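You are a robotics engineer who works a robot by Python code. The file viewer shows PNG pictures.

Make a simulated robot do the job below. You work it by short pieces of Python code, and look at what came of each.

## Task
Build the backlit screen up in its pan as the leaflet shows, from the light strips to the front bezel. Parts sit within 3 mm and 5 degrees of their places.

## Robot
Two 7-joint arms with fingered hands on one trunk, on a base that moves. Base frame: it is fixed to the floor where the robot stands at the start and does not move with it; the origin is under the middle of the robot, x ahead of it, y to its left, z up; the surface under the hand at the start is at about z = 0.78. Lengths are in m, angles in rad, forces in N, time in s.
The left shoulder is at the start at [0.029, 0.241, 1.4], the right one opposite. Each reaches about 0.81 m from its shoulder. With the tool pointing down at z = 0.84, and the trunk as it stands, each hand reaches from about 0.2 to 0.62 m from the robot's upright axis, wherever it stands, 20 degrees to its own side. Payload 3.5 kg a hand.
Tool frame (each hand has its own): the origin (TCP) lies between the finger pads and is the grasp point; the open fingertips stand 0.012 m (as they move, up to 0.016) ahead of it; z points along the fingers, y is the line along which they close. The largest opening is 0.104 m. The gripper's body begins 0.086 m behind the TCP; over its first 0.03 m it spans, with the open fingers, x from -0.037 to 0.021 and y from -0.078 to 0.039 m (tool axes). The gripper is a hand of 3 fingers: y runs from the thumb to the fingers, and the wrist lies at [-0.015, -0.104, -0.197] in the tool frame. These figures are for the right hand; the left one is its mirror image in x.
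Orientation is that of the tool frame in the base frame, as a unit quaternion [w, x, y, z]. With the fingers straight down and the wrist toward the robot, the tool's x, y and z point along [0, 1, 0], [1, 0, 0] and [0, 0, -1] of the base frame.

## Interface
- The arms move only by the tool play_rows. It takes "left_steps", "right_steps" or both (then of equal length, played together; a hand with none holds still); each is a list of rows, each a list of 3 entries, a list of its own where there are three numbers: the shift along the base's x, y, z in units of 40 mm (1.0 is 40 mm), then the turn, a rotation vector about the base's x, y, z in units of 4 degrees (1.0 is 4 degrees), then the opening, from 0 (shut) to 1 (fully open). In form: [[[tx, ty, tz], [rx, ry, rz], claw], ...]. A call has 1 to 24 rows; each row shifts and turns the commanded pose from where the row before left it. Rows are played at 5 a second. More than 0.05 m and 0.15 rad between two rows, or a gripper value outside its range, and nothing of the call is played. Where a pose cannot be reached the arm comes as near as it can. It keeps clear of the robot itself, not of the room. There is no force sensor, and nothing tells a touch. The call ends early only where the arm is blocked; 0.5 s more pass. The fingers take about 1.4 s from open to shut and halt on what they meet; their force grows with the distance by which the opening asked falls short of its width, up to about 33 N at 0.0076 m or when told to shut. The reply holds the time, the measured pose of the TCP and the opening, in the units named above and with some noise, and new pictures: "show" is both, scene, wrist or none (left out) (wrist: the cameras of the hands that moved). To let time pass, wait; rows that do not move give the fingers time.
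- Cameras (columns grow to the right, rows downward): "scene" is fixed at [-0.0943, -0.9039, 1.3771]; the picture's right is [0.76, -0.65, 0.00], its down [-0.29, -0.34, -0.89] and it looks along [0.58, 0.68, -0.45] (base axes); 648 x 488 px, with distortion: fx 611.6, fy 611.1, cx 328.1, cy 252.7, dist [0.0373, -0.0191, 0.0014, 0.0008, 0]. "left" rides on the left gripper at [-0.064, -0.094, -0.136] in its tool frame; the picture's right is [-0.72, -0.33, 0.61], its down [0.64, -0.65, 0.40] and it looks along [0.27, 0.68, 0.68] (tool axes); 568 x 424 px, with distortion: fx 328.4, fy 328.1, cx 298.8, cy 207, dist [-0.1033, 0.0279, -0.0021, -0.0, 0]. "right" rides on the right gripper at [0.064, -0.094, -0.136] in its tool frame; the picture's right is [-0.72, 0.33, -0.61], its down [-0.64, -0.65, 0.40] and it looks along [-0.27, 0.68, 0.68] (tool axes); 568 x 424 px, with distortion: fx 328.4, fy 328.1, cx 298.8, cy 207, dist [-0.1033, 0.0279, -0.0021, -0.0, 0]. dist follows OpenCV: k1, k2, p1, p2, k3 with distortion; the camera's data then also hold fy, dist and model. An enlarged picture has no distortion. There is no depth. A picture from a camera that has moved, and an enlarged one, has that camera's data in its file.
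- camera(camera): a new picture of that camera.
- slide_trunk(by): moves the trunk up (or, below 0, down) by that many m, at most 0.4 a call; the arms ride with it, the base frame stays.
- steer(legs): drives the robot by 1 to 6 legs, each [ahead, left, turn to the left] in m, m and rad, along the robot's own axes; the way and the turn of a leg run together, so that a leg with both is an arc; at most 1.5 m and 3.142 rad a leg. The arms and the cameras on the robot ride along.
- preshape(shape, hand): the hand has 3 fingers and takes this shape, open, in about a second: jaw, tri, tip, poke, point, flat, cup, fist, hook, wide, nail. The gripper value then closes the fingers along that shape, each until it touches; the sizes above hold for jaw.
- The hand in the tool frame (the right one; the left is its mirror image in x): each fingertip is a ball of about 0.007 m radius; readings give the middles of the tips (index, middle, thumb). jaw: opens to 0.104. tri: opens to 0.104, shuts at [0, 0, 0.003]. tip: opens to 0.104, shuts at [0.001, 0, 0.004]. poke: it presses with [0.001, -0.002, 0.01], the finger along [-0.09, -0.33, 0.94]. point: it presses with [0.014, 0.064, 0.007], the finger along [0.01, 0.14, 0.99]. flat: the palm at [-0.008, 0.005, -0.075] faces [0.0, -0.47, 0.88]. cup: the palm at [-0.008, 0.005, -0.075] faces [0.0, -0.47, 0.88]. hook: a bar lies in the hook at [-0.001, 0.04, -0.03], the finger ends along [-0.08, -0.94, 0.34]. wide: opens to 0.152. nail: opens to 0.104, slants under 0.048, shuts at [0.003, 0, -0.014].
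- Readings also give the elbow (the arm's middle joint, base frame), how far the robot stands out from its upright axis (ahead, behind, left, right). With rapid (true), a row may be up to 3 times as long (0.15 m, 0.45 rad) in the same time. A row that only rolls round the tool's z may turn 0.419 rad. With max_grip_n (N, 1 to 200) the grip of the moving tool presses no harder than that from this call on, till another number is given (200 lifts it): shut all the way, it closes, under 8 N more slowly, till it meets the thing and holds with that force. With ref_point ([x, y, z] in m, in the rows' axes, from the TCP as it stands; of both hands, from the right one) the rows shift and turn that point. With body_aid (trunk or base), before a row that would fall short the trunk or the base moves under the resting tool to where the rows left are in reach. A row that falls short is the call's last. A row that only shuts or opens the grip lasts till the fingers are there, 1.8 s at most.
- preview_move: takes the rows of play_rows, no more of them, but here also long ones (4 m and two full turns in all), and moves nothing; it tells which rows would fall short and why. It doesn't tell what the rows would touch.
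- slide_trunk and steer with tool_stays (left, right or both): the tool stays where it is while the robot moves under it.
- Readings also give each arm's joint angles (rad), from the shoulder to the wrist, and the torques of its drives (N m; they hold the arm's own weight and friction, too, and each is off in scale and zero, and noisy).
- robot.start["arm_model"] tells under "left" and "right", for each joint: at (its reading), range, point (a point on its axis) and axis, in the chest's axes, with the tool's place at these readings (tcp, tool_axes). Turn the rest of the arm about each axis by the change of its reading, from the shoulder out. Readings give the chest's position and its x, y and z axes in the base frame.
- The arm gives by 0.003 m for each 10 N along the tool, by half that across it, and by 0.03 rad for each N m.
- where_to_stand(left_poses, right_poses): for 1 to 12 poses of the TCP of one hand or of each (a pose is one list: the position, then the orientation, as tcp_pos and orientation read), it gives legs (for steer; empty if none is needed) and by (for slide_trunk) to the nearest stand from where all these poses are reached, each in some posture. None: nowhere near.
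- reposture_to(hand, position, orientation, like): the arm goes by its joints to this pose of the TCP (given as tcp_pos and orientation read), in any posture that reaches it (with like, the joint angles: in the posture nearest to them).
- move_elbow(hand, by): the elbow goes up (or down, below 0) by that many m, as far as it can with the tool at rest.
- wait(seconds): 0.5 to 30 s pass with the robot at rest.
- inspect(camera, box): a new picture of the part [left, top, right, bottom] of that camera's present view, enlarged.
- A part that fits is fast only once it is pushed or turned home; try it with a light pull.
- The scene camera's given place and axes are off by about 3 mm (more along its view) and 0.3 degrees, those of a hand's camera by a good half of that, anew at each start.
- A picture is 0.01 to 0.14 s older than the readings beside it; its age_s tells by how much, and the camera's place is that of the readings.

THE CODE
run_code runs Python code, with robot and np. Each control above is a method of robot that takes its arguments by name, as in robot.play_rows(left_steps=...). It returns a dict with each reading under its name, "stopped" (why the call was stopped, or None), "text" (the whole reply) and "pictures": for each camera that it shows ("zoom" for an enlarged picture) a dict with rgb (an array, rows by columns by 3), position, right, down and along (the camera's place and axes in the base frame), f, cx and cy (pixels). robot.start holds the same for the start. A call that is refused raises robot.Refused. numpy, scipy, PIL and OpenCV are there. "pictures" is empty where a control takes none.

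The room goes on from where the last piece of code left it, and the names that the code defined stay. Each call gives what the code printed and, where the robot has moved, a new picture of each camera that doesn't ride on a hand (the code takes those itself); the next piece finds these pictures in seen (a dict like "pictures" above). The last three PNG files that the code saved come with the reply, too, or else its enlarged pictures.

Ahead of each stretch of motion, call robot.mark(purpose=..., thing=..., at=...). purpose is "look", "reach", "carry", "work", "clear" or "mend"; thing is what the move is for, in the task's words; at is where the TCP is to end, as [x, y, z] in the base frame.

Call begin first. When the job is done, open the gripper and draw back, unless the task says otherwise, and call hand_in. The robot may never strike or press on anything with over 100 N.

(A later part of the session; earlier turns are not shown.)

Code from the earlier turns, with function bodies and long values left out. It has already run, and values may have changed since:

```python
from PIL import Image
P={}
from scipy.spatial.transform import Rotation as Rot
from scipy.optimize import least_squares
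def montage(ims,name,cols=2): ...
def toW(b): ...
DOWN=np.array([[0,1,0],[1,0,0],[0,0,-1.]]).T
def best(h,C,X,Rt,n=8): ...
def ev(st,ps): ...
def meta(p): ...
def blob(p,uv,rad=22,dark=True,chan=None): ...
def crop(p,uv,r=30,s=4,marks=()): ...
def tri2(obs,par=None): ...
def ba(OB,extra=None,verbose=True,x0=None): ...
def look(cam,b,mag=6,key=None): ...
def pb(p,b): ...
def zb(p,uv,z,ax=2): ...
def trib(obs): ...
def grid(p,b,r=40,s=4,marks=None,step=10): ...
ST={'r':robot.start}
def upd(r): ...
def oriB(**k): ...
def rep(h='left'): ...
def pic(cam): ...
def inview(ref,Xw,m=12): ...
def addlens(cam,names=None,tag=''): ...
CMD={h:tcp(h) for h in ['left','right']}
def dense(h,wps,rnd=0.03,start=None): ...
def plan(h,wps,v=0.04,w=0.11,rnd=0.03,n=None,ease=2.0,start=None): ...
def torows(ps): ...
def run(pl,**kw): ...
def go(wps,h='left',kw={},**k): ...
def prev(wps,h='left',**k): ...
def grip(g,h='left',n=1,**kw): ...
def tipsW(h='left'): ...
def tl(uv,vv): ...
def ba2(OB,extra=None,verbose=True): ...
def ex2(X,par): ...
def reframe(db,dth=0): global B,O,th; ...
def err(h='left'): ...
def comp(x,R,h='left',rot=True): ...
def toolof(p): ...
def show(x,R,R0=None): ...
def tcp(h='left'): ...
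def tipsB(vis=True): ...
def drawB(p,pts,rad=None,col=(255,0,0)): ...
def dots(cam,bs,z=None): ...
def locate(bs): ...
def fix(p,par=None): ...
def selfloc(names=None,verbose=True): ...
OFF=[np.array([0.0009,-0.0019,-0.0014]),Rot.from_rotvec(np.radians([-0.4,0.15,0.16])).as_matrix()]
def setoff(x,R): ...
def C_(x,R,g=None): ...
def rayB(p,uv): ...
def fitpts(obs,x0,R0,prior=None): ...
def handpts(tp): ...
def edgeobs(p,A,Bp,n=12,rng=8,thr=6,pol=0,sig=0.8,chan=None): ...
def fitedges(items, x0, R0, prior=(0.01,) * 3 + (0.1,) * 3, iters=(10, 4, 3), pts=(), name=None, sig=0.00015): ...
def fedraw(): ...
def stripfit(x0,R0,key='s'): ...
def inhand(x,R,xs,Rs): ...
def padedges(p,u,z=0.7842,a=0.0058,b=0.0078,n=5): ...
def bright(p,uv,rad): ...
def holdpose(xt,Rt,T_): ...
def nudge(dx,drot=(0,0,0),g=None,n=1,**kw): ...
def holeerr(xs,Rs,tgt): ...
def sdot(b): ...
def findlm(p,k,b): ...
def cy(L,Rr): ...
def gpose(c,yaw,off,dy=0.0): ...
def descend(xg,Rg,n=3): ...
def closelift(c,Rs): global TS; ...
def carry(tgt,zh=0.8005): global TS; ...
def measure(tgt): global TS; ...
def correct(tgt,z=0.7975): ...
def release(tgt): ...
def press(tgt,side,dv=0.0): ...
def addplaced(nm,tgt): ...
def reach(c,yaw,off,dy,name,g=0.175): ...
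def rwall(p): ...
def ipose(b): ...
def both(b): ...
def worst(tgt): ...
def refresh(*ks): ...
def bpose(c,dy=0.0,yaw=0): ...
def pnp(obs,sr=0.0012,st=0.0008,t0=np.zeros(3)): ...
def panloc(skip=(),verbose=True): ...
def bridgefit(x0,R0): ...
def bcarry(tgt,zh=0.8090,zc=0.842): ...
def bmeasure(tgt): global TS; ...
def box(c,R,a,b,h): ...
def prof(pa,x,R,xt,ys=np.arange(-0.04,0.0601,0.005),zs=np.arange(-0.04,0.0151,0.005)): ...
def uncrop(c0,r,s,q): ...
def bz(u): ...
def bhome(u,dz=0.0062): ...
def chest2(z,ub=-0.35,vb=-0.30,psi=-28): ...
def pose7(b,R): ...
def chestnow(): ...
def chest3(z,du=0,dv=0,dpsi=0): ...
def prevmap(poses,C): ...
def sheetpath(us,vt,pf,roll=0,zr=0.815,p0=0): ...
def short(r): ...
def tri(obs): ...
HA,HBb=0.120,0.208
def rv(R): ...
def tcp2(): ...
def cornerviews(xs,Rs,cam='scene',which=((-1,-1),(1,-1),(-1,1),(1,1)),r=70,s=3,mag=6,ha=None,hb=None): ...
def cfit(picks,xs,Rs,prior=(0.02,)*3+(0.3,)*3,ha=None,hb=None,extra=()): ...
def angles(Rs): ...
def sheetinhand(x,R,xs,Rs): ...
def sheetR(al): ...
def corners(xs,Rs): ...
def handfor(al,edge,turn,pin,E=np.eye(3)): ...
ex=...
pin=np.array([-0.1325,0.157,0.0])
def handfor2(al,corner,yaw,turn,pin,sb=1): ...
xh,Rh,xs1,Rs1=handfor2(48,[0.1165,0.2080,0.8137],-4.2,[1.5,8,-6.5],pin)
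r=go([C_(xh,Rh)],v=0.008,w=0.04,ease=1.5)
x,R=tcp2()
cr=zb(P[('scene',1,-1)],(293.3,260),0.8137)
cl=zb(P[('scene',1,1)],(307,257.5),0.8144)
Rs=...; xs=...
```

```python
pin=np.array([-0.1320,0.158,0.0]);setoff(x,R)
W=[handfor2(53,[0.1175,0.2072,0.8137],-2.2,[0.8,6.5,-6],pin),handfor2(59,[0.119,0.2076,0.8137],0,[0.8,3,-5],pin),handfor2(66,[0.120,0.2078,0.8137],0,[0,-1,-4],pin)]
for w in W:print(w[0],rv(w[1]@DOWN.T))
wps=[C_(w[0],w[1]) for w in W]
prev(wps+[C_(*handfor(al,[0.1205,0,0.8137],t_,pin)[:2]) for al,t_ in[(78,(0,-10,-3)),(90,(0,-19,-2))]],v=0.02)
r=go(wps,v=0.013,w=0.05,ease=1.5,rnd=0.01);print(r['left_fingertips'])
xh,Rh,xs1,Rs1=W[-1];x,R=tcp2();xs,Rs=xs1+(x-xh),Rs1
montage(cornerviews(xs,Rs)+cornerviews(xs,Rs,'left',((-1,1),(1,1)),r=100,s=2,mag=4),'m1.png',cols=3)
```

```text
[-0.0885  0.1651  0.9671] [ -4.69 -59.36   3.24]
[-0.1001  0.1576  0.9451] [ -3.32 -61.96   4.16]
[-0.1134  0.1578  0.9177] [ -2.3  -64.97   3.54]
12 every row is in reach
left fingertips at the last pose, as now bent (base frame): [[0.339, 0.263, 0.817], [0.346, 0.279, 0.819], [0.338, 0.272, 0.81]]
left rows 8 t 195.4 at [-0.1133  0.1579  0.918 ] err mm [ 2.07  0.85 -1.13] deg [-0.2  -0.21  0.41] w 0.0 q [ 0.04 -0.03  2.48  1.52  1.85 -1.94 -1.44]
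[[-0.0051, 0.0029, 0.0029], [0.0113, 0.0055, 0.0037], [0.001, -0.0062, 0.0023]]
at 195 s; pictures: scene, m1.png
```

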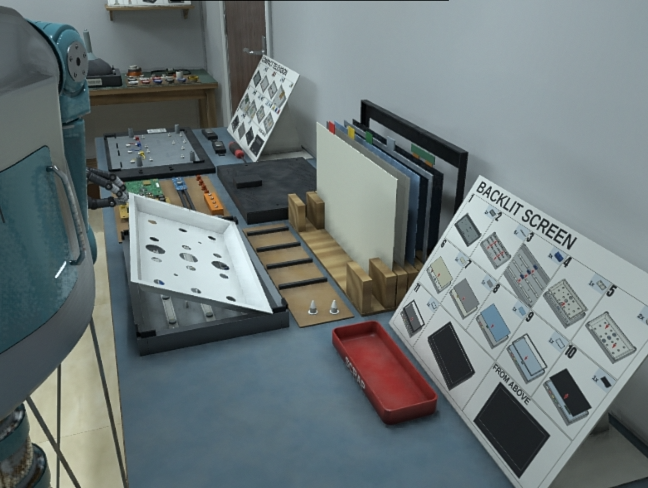

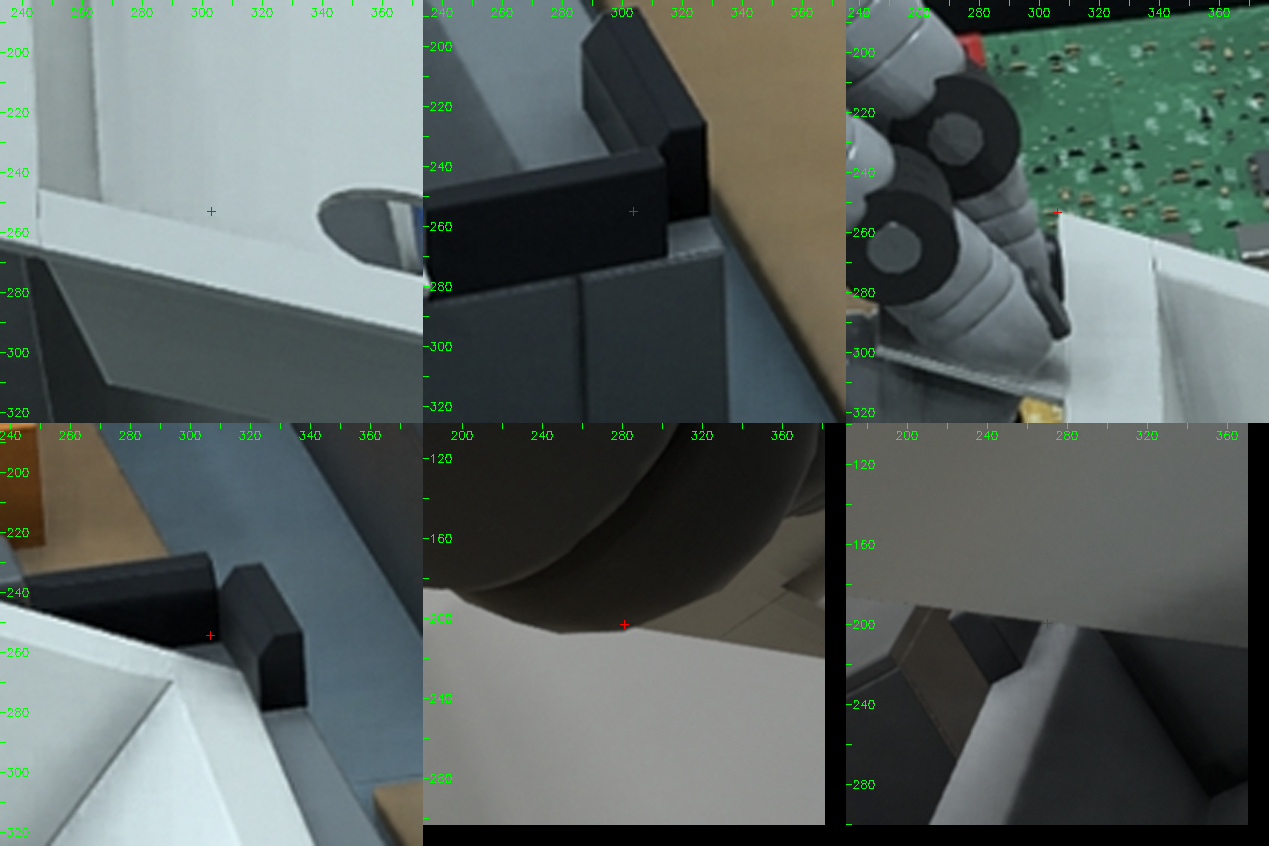

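```python
pc=look('scene',[0.095,-0.21,0.818],key='c');pe=look('scene',[-0.125,-0.2,0.91],key='e');pa=look('scene',[0.0,-0.02,0.85],mag=2.6,key='a');Image.fromarray(pa['rgb']).resize((1296,976),Image.LANCZOS).save('m2.png')
montage([grid(pc,[0.095,-0.21,0.818],60,5),grid(pe,[-0.125,-0.2,0.91],100,3)],'m1.png',cols=2)
print(zb(P[('scene',1,1)],(317.5,267),0.8144),ST['r']['left_joint angles'])
```

```text
[0.1212 0.1938 0.8144] [0.038, -0.026, 2.478, 1.522, 1.85, -1.937, -1.436]
at 195 s; pictures: m2.png, m1.png
```

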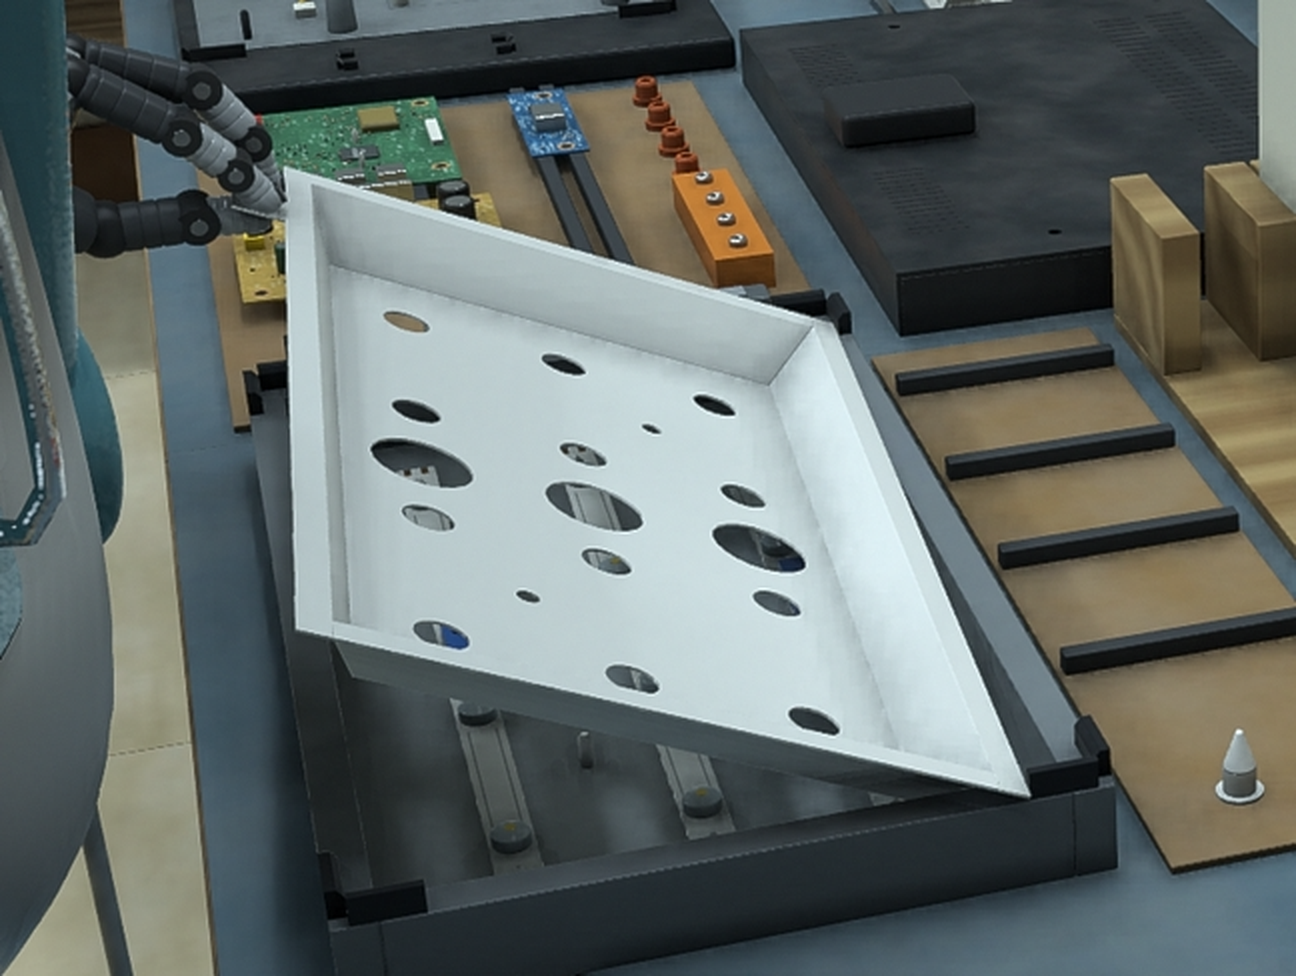

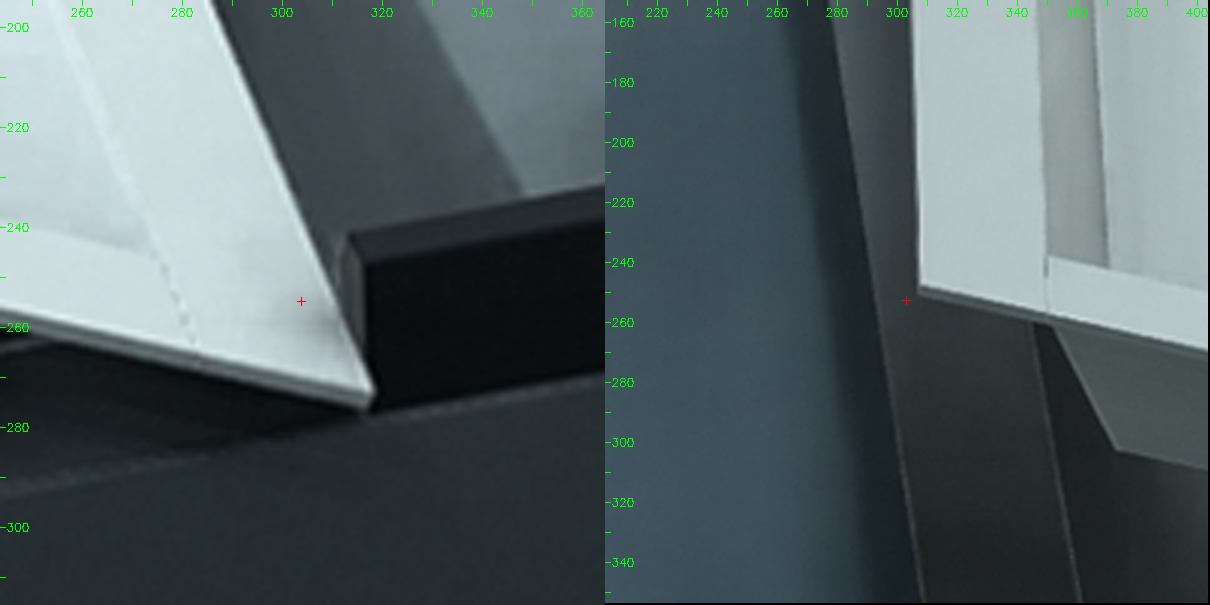

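```python
x0,R0=CMD['left'];R1=Rot.from_rotvec(np.radians([0,0,3.0])).as_matrix()@R0
wps=[(x0+[0.0,0.0138,0],R1)];prev(wps)
r=go(wps,n=4,ease=1.5);print(r['left_fingertips']);x,R=tcp2()
def farview():
    pc=look('scene',[0.105,-0.205,0.818],key='c');pd=look('scene',[0.115,0.205,0.818],key='d');pe=look('scene',x,key='e')
    montage([grid(pc,[0.105,-0.205,0.818],70,3),grid(pd,[0.115,0.205,0.818],70,3),grid(pe,x,70,3)],'m1.png',cols=3)
    pa=look('scene',[0.0,-0.02,0.83],mag=2.8,key='a');Image.fromarray(pa['rgb']).resize((1296,976),Image.LANCZOS).save('m2.png')
farview()
```

```text
2 every row is in reach
left fingertips at the last pose, as now bent (base frame): [[0.364, 0.269, 0.92], [0.37, 0.285, 0.92], [0.361, 0.276, 0.912]]
left rows 4 t 196.7 at [-0.1167  0.1692  0.9179] err mm [-1.35 -1.59 -1.18] deg [-0.13  0.19 -0.2 ] w 0.0 q [ 0.04 -0.02  2.48  1.52  1.84 -1.9  -1.44]
[[-0.0065, 0.0018, 0.0023], [0.0128, 0.0053, 0.0051], [0.0005, -0.006, 0.0027]]
at 197 s; pictures: scene, m1.png, m2.png
```

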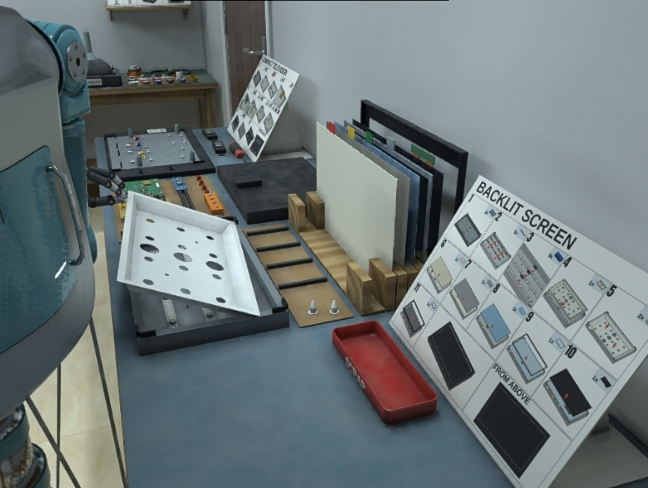

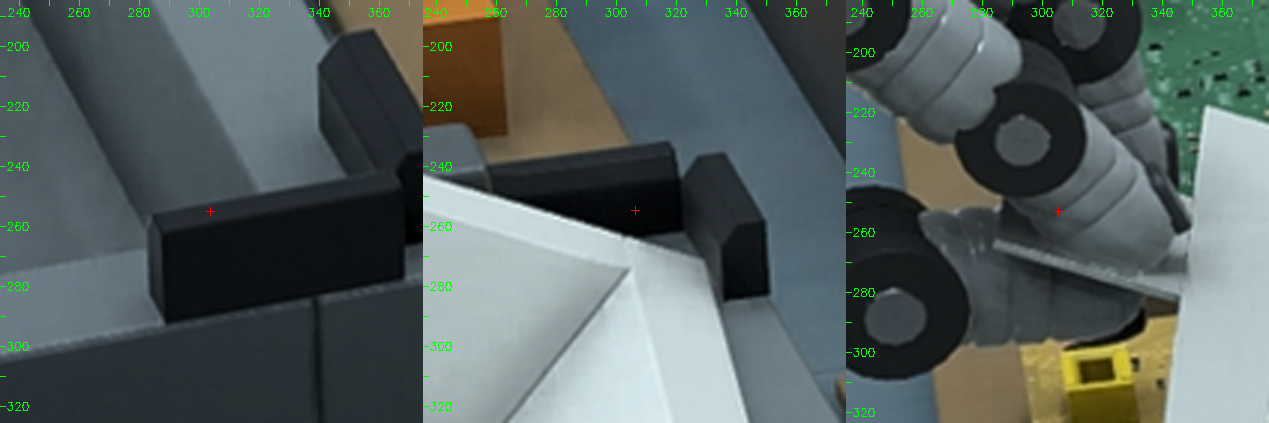

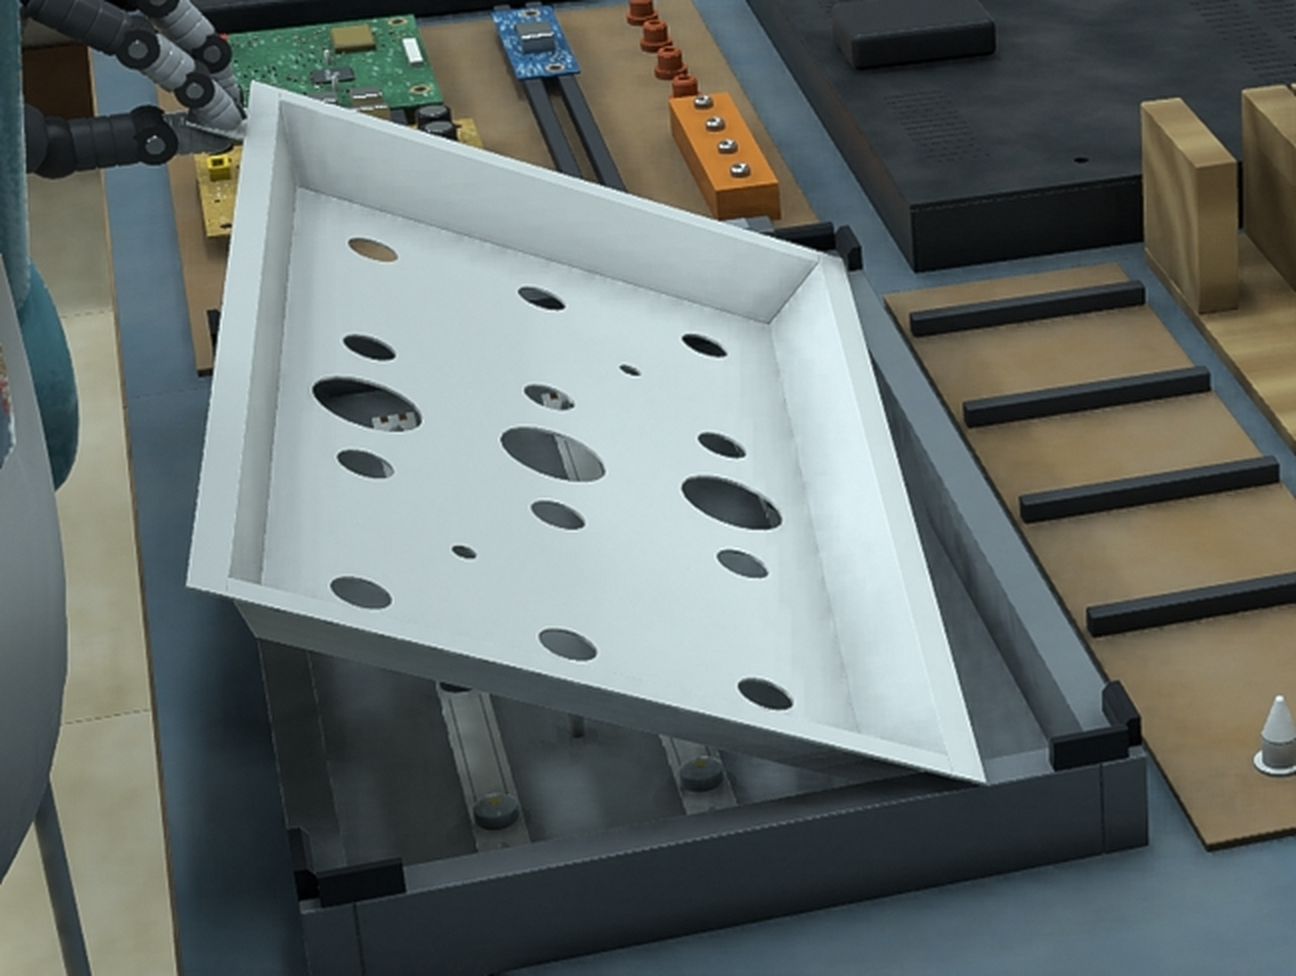

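```python
robot.mark(purpose='mend',thing='reflector',at=[float(t) for t in toW([0.01,0.157,1.065])])
OFF[0]=np.array([0.002,0.0004,-0.0011]);OFF[1]=np.eye(3)
W=[handfor2(58,[0.116,0.196,0.8137],-6,[-3,2,-6],pin),handfor2(47,[0.114,0.200,0.8145],-4.5,[-1,6,-5],pin),handfor2(34,[0.112,0.205,0.822],-2,[1,7,-4],pin),handfor(21,[0.106,0.0,0.836],[2.5,5.5,-2.3],pin)]
for w in W:print(w[0],rv(w[1]@DOWN.T))
print(x,rv(R@DOWN.T))
wps=[C_(w[0],w[1]) for w in W];prev(wps,v=0.02)
r=go(wps,v=0.02,w=0.08,ease=1.5,rnd=0.015);print(r['left_fingertips'])
xh,Rh,xs1,Rs1=W[-1];x,R=tcp2();xs,Rs=xs1+(x-xh),Rs1
montage(cornerviews(xs,Rs,r=105,s=2,mag=5)+cornerviews(xs,Rs,'left',((-1,1),(1,1)),r=100,s=2,mag=3),'m1.png',cols=3)
```

```text
[-0.1048  0.1687  0.949 ] [ -3.43 -59.79   1.57]
[-0.0764  0.1648  0.9885] [ -3.19 -52.86   0.99]
[-0.0329  0.1601  1.0336] [ -2.89 -40.94   1.69]
[0.0141 0.1581 1.0744] [ -2.9  -26.49   1.82]
[-0.1166  0.1702  0.9181] [ -0.97 -64.84   5.92]
13 every row is in reach
left fingertips at the last pose, as now bent (base frame): [[0.478, 0.211, 1.073], [0.487, 0.228, 1.072], [0.473, 0.22, 1.069]]
left rows 12 t 199.5 at [0.0148 0.1591 1.0742] err mm [ 2.68  1.32 -1.32] deg [0.06 0.39 0.19] w 0.0 q [-0.3   0.25  1.94  2.28  1.4  -1.68 -0.39]
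[[-0.0056, 0.0021, 0.0033], [0.0125, 0.0037, 0.0016], [-0.0003, -0.0071, 0.0028]]
at 200 s; pictures: scene, m1.png
```

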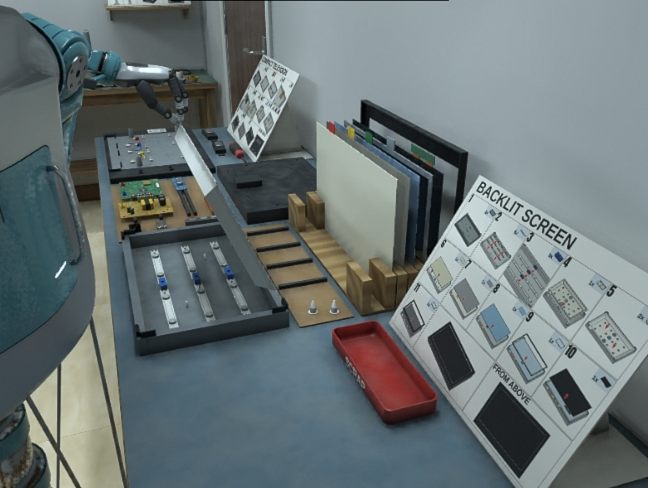

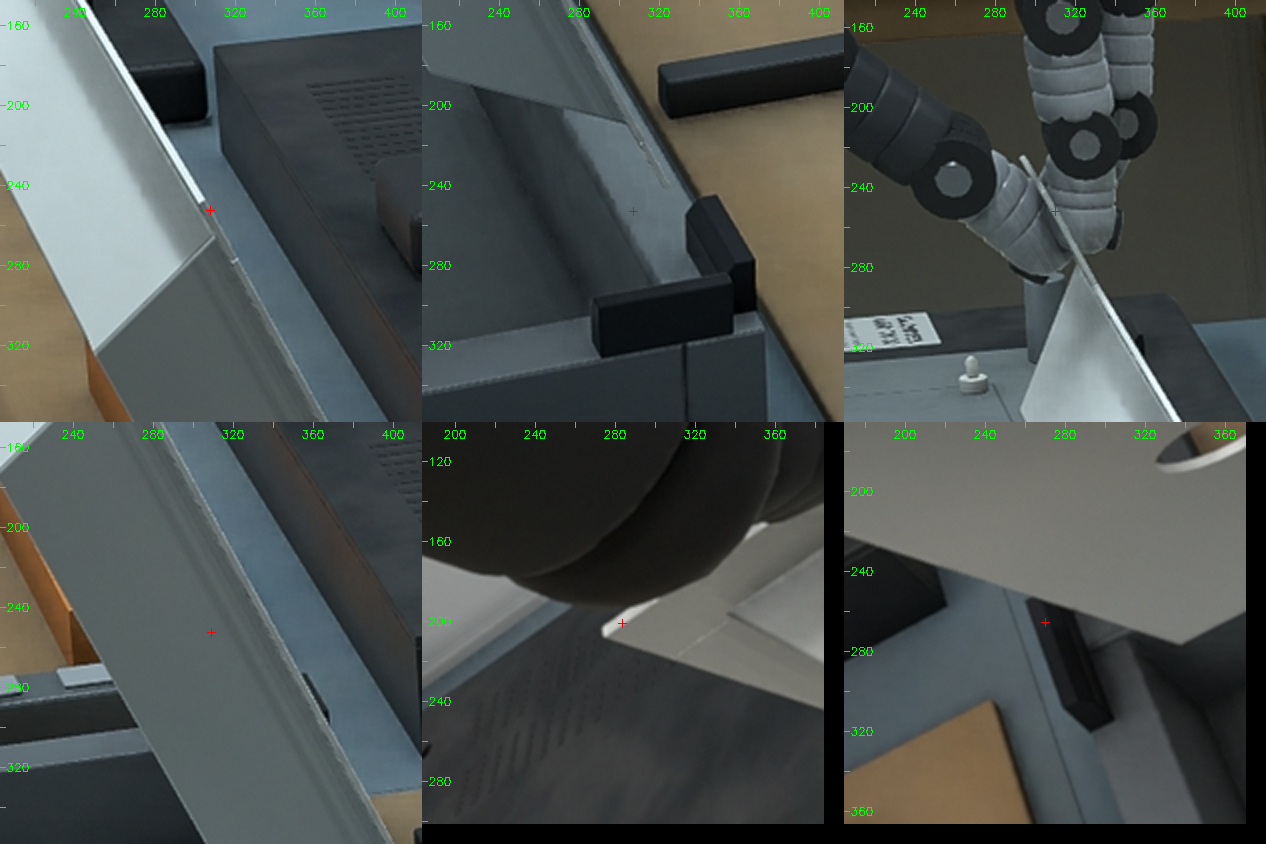

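```python
FL=lambda sa,sb:[sa*0.098,sb*0.186,-0.024]
ims=[]
for cam,sa,sb,mag in[('scene',-1,-1,6),('scene',1,-1,6),('scene',-1,1,6),('left',-1,1,4),('left',1,1,4)]:
    c=xs+Rs@FL(sa,sb);p=look(cam,c,mag=mag,key=('f',cam,sa,sb));ims.append(grid(p,c,70,3))
c=xs+Rs@[HA,-HBb,0];p=look('scene',c+[0.004,0,0.003],key='c');ims.append(grid(p,c+[0.004,0,0.003],70,3))
montage(ims,'m1.png',cols=3)
```

```text
at 200 s; pictures: m1.png
```

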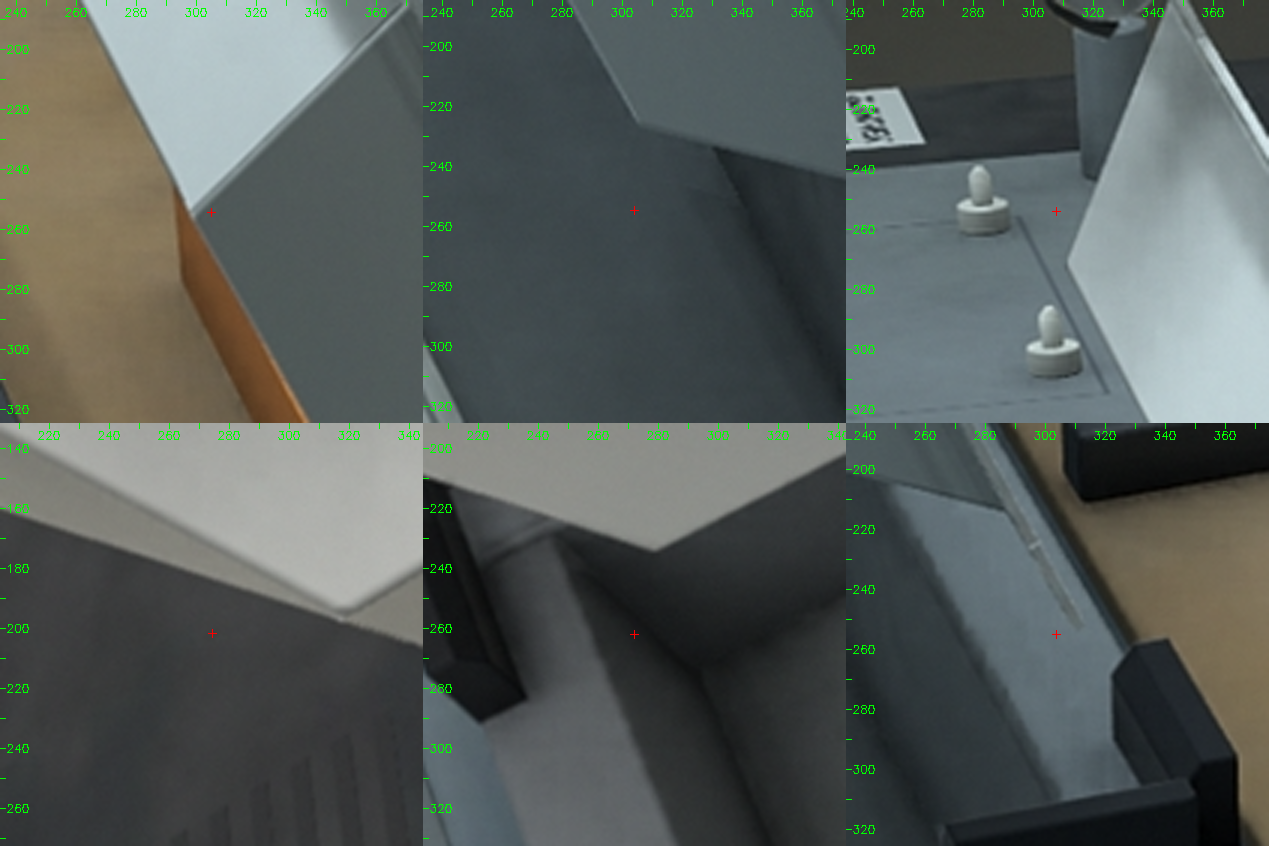

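```python
fl={('scene',-1,-1):(298.5,256.5),('scene',1,-1):(305.5,226),('scene',-1,1):(311,271),('left',-1,1):(317,197),('left',1,1):(279,234)}
fg=[(P['c'],(310.5,253.5),(1,-1)),(P[('scene',-1,-1)],(304,250.5),(-1,-1)),(P[('left',-1,1)],(274,208),(-1,1))]
def jfit(fl,fg,xs,Rs,dims,free=True):
    rs=[rayB(P[('f',)+k],np.array(uv,float)) for k,uv in fl.items()]+[rayB(p,np.array(uv,float)) for p,uv,s in fg]
    Os=np.array([q[0] for q in rs]);Ds=np.array([q[1] for q in rs])
    def f(z):
        d=np.array(dims)+z[6:9];M=np.array([[k[1]*d[0],k[2]*d[1],d[2]] for k in fl]+[[s[0]*HA,s[1]*HBb,0] for p,uv,s in fg]);Rn=Rot.from_rotvec(z[3:6]).as_matrix()@Rs
        return np.r_[(np.cross(M@Rn.T+xs+z[:3]-Os,Ds)/0.0003).ravel(),z[:3]/0.02,z[3:6]/0.2,z[6:9]/(0.01 if free else 1e-5)]
    s=least_squares(f,np.zeros(9),x_scale=1e-3);print('res',(np.linalg.norm(s.fun[:-9].reshape(-1,3),axis=1)*0.3).round(2),'dims',np.array(dims)+s.x[6:9])
    return xs+s.x[:3],Rot.from_rotvec(s.x[3:6]).as_matrix()@Rs,np.array(dims)+s.x[6:9]
xs,Rs,FD=jfit(fl,fg,xs,Rs,[0.098,0.186,-0.024]);TS=sheetinhand(x,R,xs,Rs);corners(xs,Rs)
pl=P[('f','left',1,1)];print('guide end',zb(pl,(236,283),0.8137),zb(pl,(221,291.5),0.8137),'pan inner corner',zb(pl,(245,229),0.8137))
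for t in r['left_fingertips']:print(((x+R@t-xs)@Rs*1000).round(1))
```

```text
res [0.14 0.06 0.36 0.35 0.2  0.62 0.38 0.47] dims [ 0.0951  0.1779 -0.0259]
sheet [0.0664 0.0031 0.9492] (np.float64(22.8), array([ 0.02, -0.  , -0.07])) pinch in sheet mm [-132.1  155.6    0.6] turn in hand [ 2.31  3.31 -2.56]
(-1, -1) [ 0.0197 -0.2049  1.0597]
(1, -1) [ 0.1127 -0.2049  0.8385]
(-1, 1) [0.0201 0.2111 1.0599]
(1, 1) [0.1131 0.2111 0.8386]
guide end [0.0979 0.21   0.8137] [0.0976 0.2155 0.8137] pan inner corner [0.1116 0.2008 0.8137]
[-132.7  150.1    3. ]
[-133.7  168.3    3.7]
[-132.4  155.    -6.5]
at 200 s; pictures: none, as the robot has not moved
```

```python
robot.mark(purpose='carry',thing='reflector',at=[float(t) for t in toW([-0.135,0.157,0.816])])
x0,R0=CMD['left'];d=np.array([0.0035,-0.0022,-0.0205])
r=go([(x0+[0.001,-0.0022,-0.010],R0),(x0+d,R0)],n=5,ease=1.5,rnd=0.004)
xp=x;x,R=tcp2();print(x-xp);xs=xs+x-xp
ims=[]
for cam,sa,sb,mag in[('scene',-1,-1,6),('scene',1,-1,6),('scene',-1,1,6),('left',-1,1,4),('left',1,1,4)]:
    c=xs+Rs@(FD*[sa,sb,1]);p=look(cam,c,mag=mag,key=('f',cam,sa,sb));ims.append(grid(p,c,70,3))
c=xs+Rs@[HA,-HBb,0];p=look('scene',c,key='c');ims.append(grid(p,c,70,3))
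montage(ims,'m1.png',cols=3)
```

```text
left rows 5 t 201.0 at [0.0177 0.157  1.0532] err mm [ 2.09  1.41 -1.77] deg [0.02 0.16 0.33] w 0.0 q [-0.27  0.19  1.9   2.28  1.36 -1.65 -0.45]
[ 0.0034 -0.0024 -0.0208]
at 201 s; pictures: scene, m1.png
```

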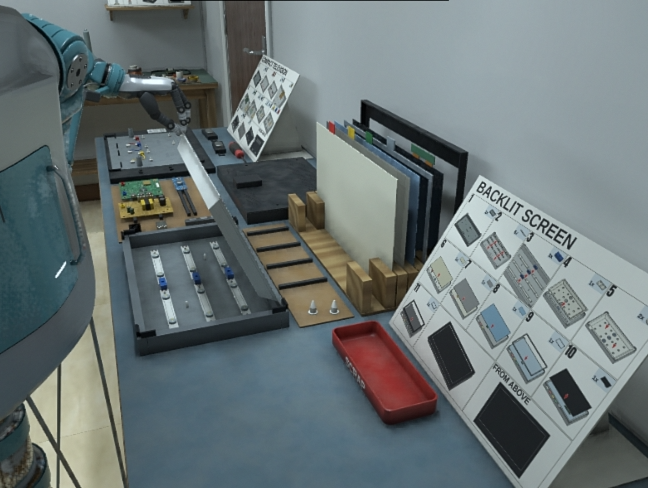

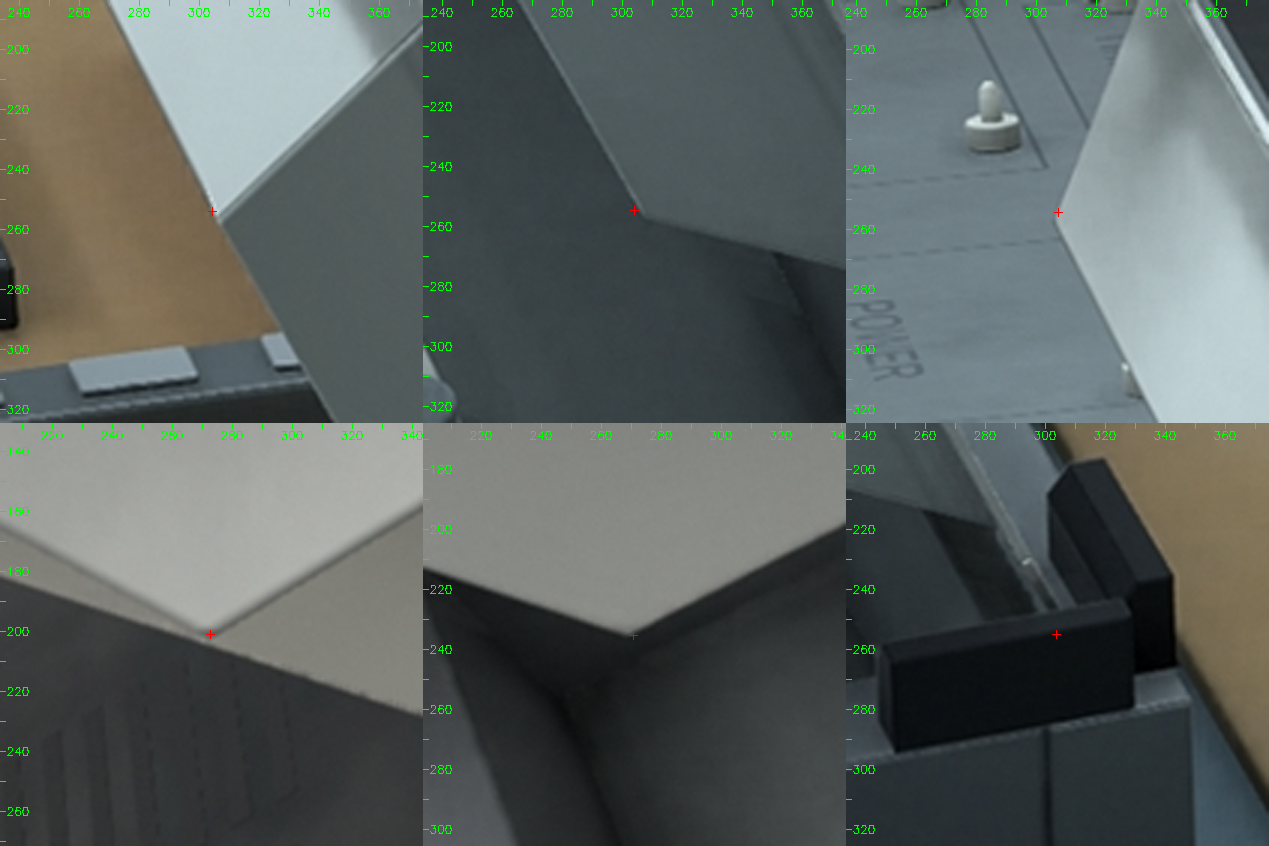

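```python
pin=np.array([-0.1325,0.1556,0.0]);setoff(x,R);OFF[0]=np.array([0.002,0.0010,-0.0014]);OFF[1]=np.eye(3)
vE=0.0006
W=[handfor(23.6,[0.1203,vE,0.8180],[2.3,7,-2.6],pin),handfor(24.5,[0.1203,vE,0.8133],[2.0,7,-2.6],pin)]
for al,tp in[(32,7),(42,5),(52,2),(62,-2.5),(71,-7),(80,-12.5)]:W.append(handfor(al,[0.1206,vE,0.8135],[1.2,tp,-2.6],pin))
print(x,rv(R@DOWN.T))
for w in W:print(w[0],rv(w[1]@DOWN.T))
wps=[C_(w[0],w[1]) for w in W]
prev(wps+[C_(*handfor(90,[0.1205,0,0.8137],[1,-20,-2],pin)[:2])],v=0.02,rnd=0.005)
r=go(wps[:2],n=3,ease=1,rnd=0.001)
pc=look('scene',[0.105,-0.205,0.818],key='c');pc0=grid(pc,[0.105,-0.205,0.818],70,3)
r=go(wps[2:],v=0.018,w=0.06,ease=2,rnd=0.02);print(r['left_fingertips'])
xh,Rh,xs1,Rs1=W[-1];x,R=tcp2();xs,Rs=xs1+(x-xh),Rs1;print(x-xh)
farview()
```

```text
[0.0178 0.1565 1.0536] [ -2.81 -26.35   2.14]
[0.0174 0.1563 1.0524] [ -2.81 -30.59   2.1 ]
[0.0138 0.1563 1.046 ] [ -2.54 -31.49   2.14]
[-0.0154  0.1563  1.0304] [ -1.91 -38.99   2.21]
[-0.0509  0.1563  1.0035] [ -2.11 -46.99   2.05]
[-0.0812  0.1563  0.971 ] [ -2.3  -53.99   1.88]
[-0.1054  0.1563  0.9338] [ -2.48 -59.49   1.69]
[-0.1213  0.1563  0.8972] [ -2.62 -63.98   1.5 ]
[-0.1313  0.1563  0.8587] [ -2.74 -67.48   1.29]
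18 every row is in reach
left fingertips at the last pose, as now bent (base frame): [[0.337, 0.262, 0.816], [0.344, 0.279, 0.818], [0.336, 0.268, 0.807]]
left rows 3 t 202.0 at [0.0144 0.1587 1.0478] err mm [2.64 3.34 0.36] deg [-0.25  0.13  0.32] w 0.0 q [-0.22  0.13  1.94  2.26  1.4  -1.61 -0.55]
left rows 16 t 205.6 at [-0.1325  0.1586  0.8612] err mm [0.78 3.29 1.13] deg [-0.16 -0.02  0.34] w 0.0 q [-0.11 -0.03  2.36  1.14  1.9  -1.97 -1.74]
[[-0.0056, 0.0021, 0.0033], [0.0111, 0.0041, 0.0028], [-0.0002, -0.0078, 0.0026]]
[-0.0012  0.0029  0.0018]
at 206 s; pictures: scene, m1.png, m2.png
```

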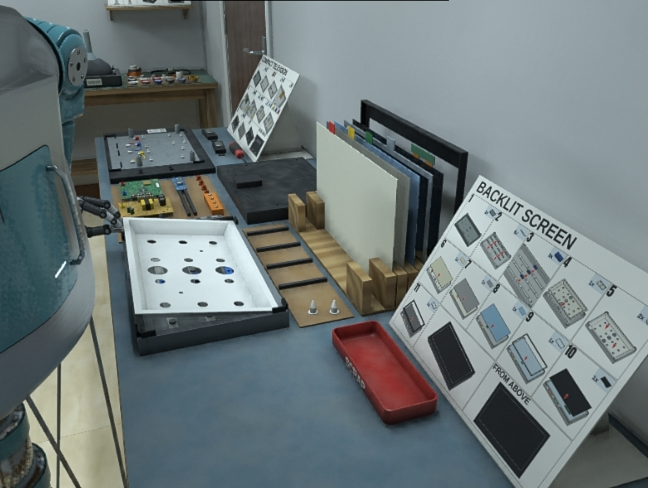

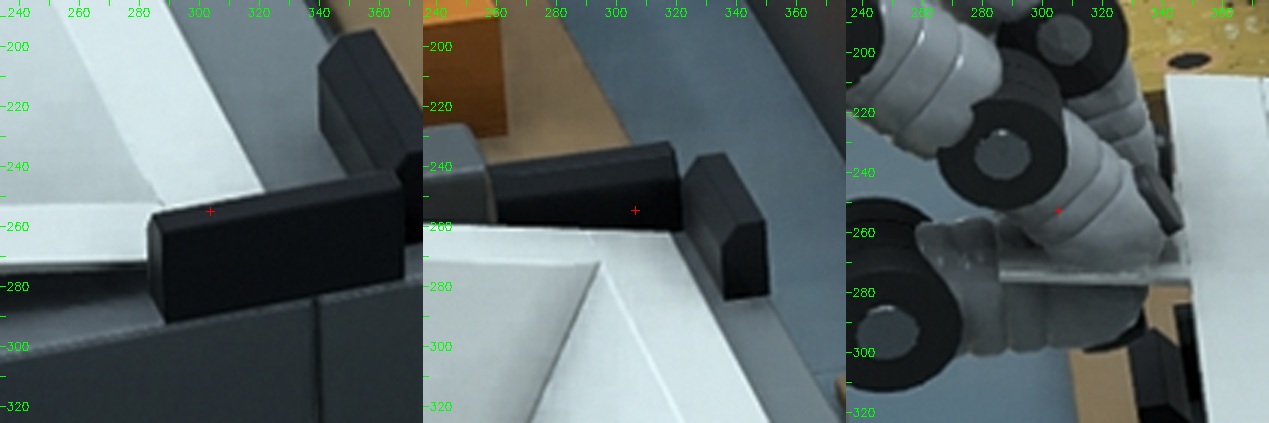

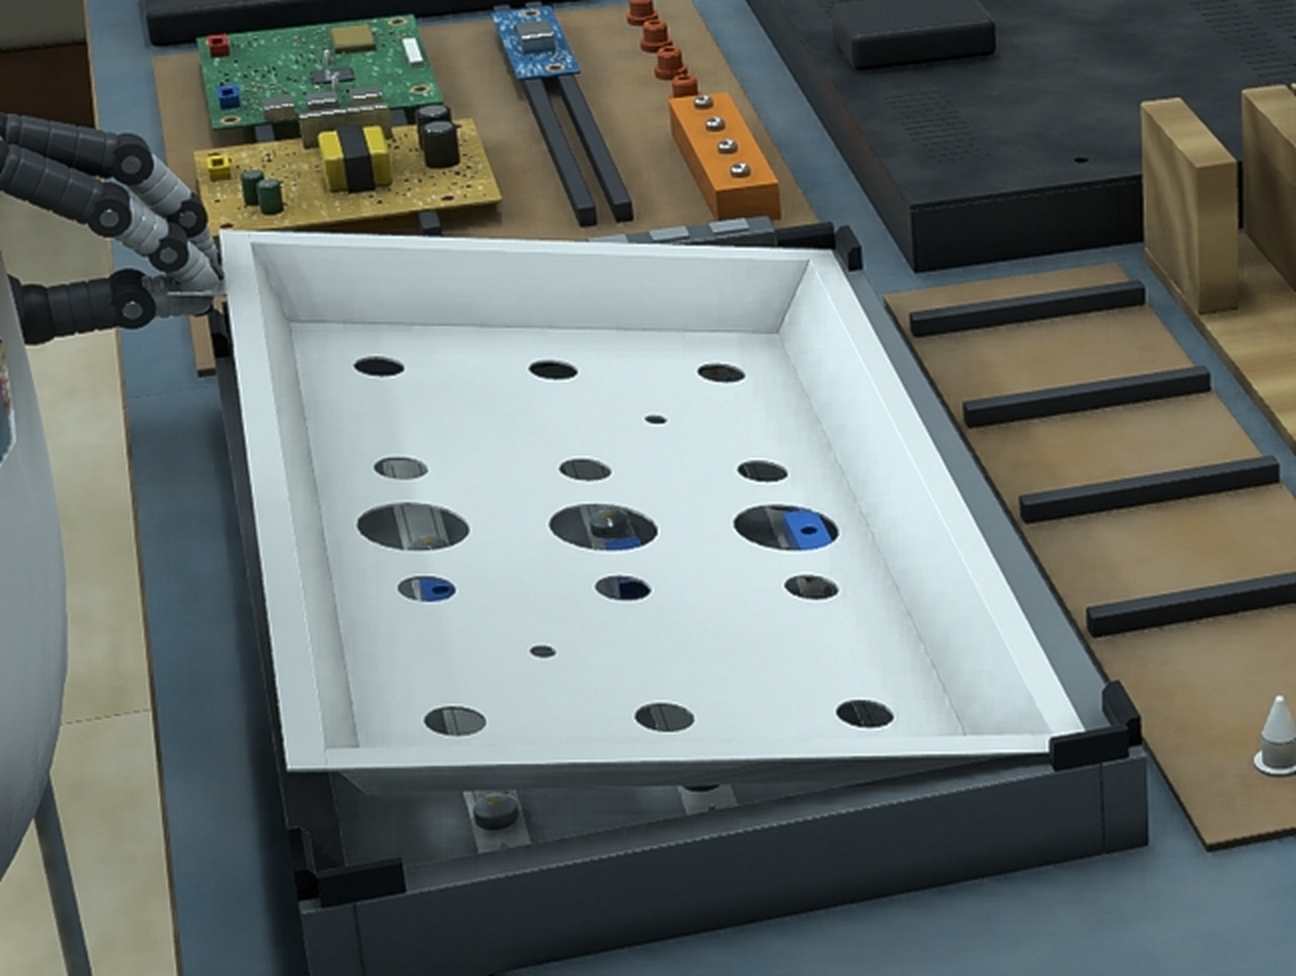

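```python
pf=look('scene',xs+Rs@[-HA,-HBb,0],key='f');Image.fromarray(grid(pf,xs+Rs@[-HA,-HBb,0],70,4)).save('m1.png')
print('far right edge',zb('c',(322,248),0.8149),zb('c',(289,184),0.8149),'left corner',zb('d',(318.5,262),0.8149),'guide',zb('d',(322,261.5),0.8137),zb('c',(340,229),0.8137))
print(ST['r']['left_joint angles'],x,ST['r']['left_joint torques'])
```

```text
far right edge [ 0.1123 -0.1981  0.8149] [ 0.1132 -0.159   0.8149] left corner [0.1191 0.2038 0.8149] guide [0.121  0.2066 0.8137] [ 0.1208 -0.1876  0.8137]
[-0.108, -0.028, 2.36, 1.14, 1.899, -1.972, -1.738] [-0.1325  0.1592  0.8605] [-4.06, 1.73, -0.65, 3.27, 0.05, -1.04, 0.26]
at 206 s; pictures: m1.png
```

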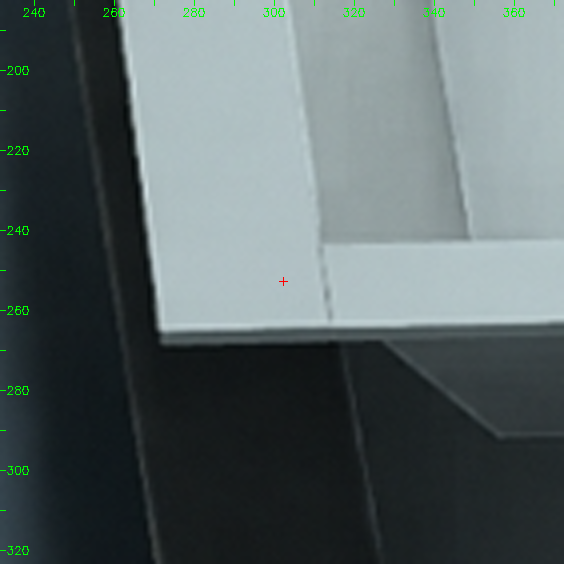

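```python
pin=np.array([-0.1317,0.1556,0.0]);setoff(x,R)
W=[handfor(82,[0.1212,0.0022,0.8137],[1.2,-14,-2.6],pin),handfor(84.5,[0.1216,0.0004,0.8137],[0.6,-16,-2.6],pin),handfor(86.8,[0.1214,-0.0008,0.8137],[0.2,-18,-2.6],pin)]
for w in W:print(w[0],rv(w[1]@DOWN.T))
wps=[C_(w[0],w[1]) for w in W];prev(wps,v=0.008,rnd=0.004)
r=go(wps,v=0.008,ease=1.5,rnd=0.004);print(r['left_fingertips'],r['left_joint torques'])
xh,Rh,xs1,Rs1=W[-1];x,R=tcp2();xs,Rs=xs1+(x-xh),Rs1;print(x-xh)
farview();pf=look('scene',[-0.118,-0.205,0.82],key='f');pl=look('left',x+[0.005,-0.02,-0.005],mag=3,key='l');montage([grid(pf,[-0.118,-0.205,0.82],70,4),pl['rgb']],'m3.png')
print('far right edge',zb('c',(322,248),0.8149))
```

```text
[-0.1313  0.1579  0.85  ] [ -2.76 -67.98   1.24]
[-0.1322  0.1561  0.8391] [ -2.32 -68.48   1.61]
[-0.1332  0.1548  0.829 ] [ -2.04 -68.78   1.85]
6 every row is in reach
left fingertips at the last pose, as now bent (base frame): [[0.339, 0.258, 0.828], [0.345, 0.272, 0.829], [0.337, 0.263, 0.82]]
left rows 6 t 207.0 at [-0.133   0.1539  0.8296] err mm [0.94 2.91 0.94] deg [ 0.01 -0.8   0.2 ] w 0.0 q [-0.17 -0.01  2.27  0.91  1.93 -1.98 -1.93]
[[-0.0062, 0.0025, 0.0035], [0.0111, 0.0041, 0.0028], [0.0001, -0.0084, 0.003]] [-4.37, 1.95, -0.98, 2.1, -0.78, -1.12, 0.33]
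[ 0.0007 -0.001   0.0006]
far right edge [ 0.1123 -0.1981  0.8149]
at 207 s; pictures: scene, m1.png, m2.png, m3.png
```

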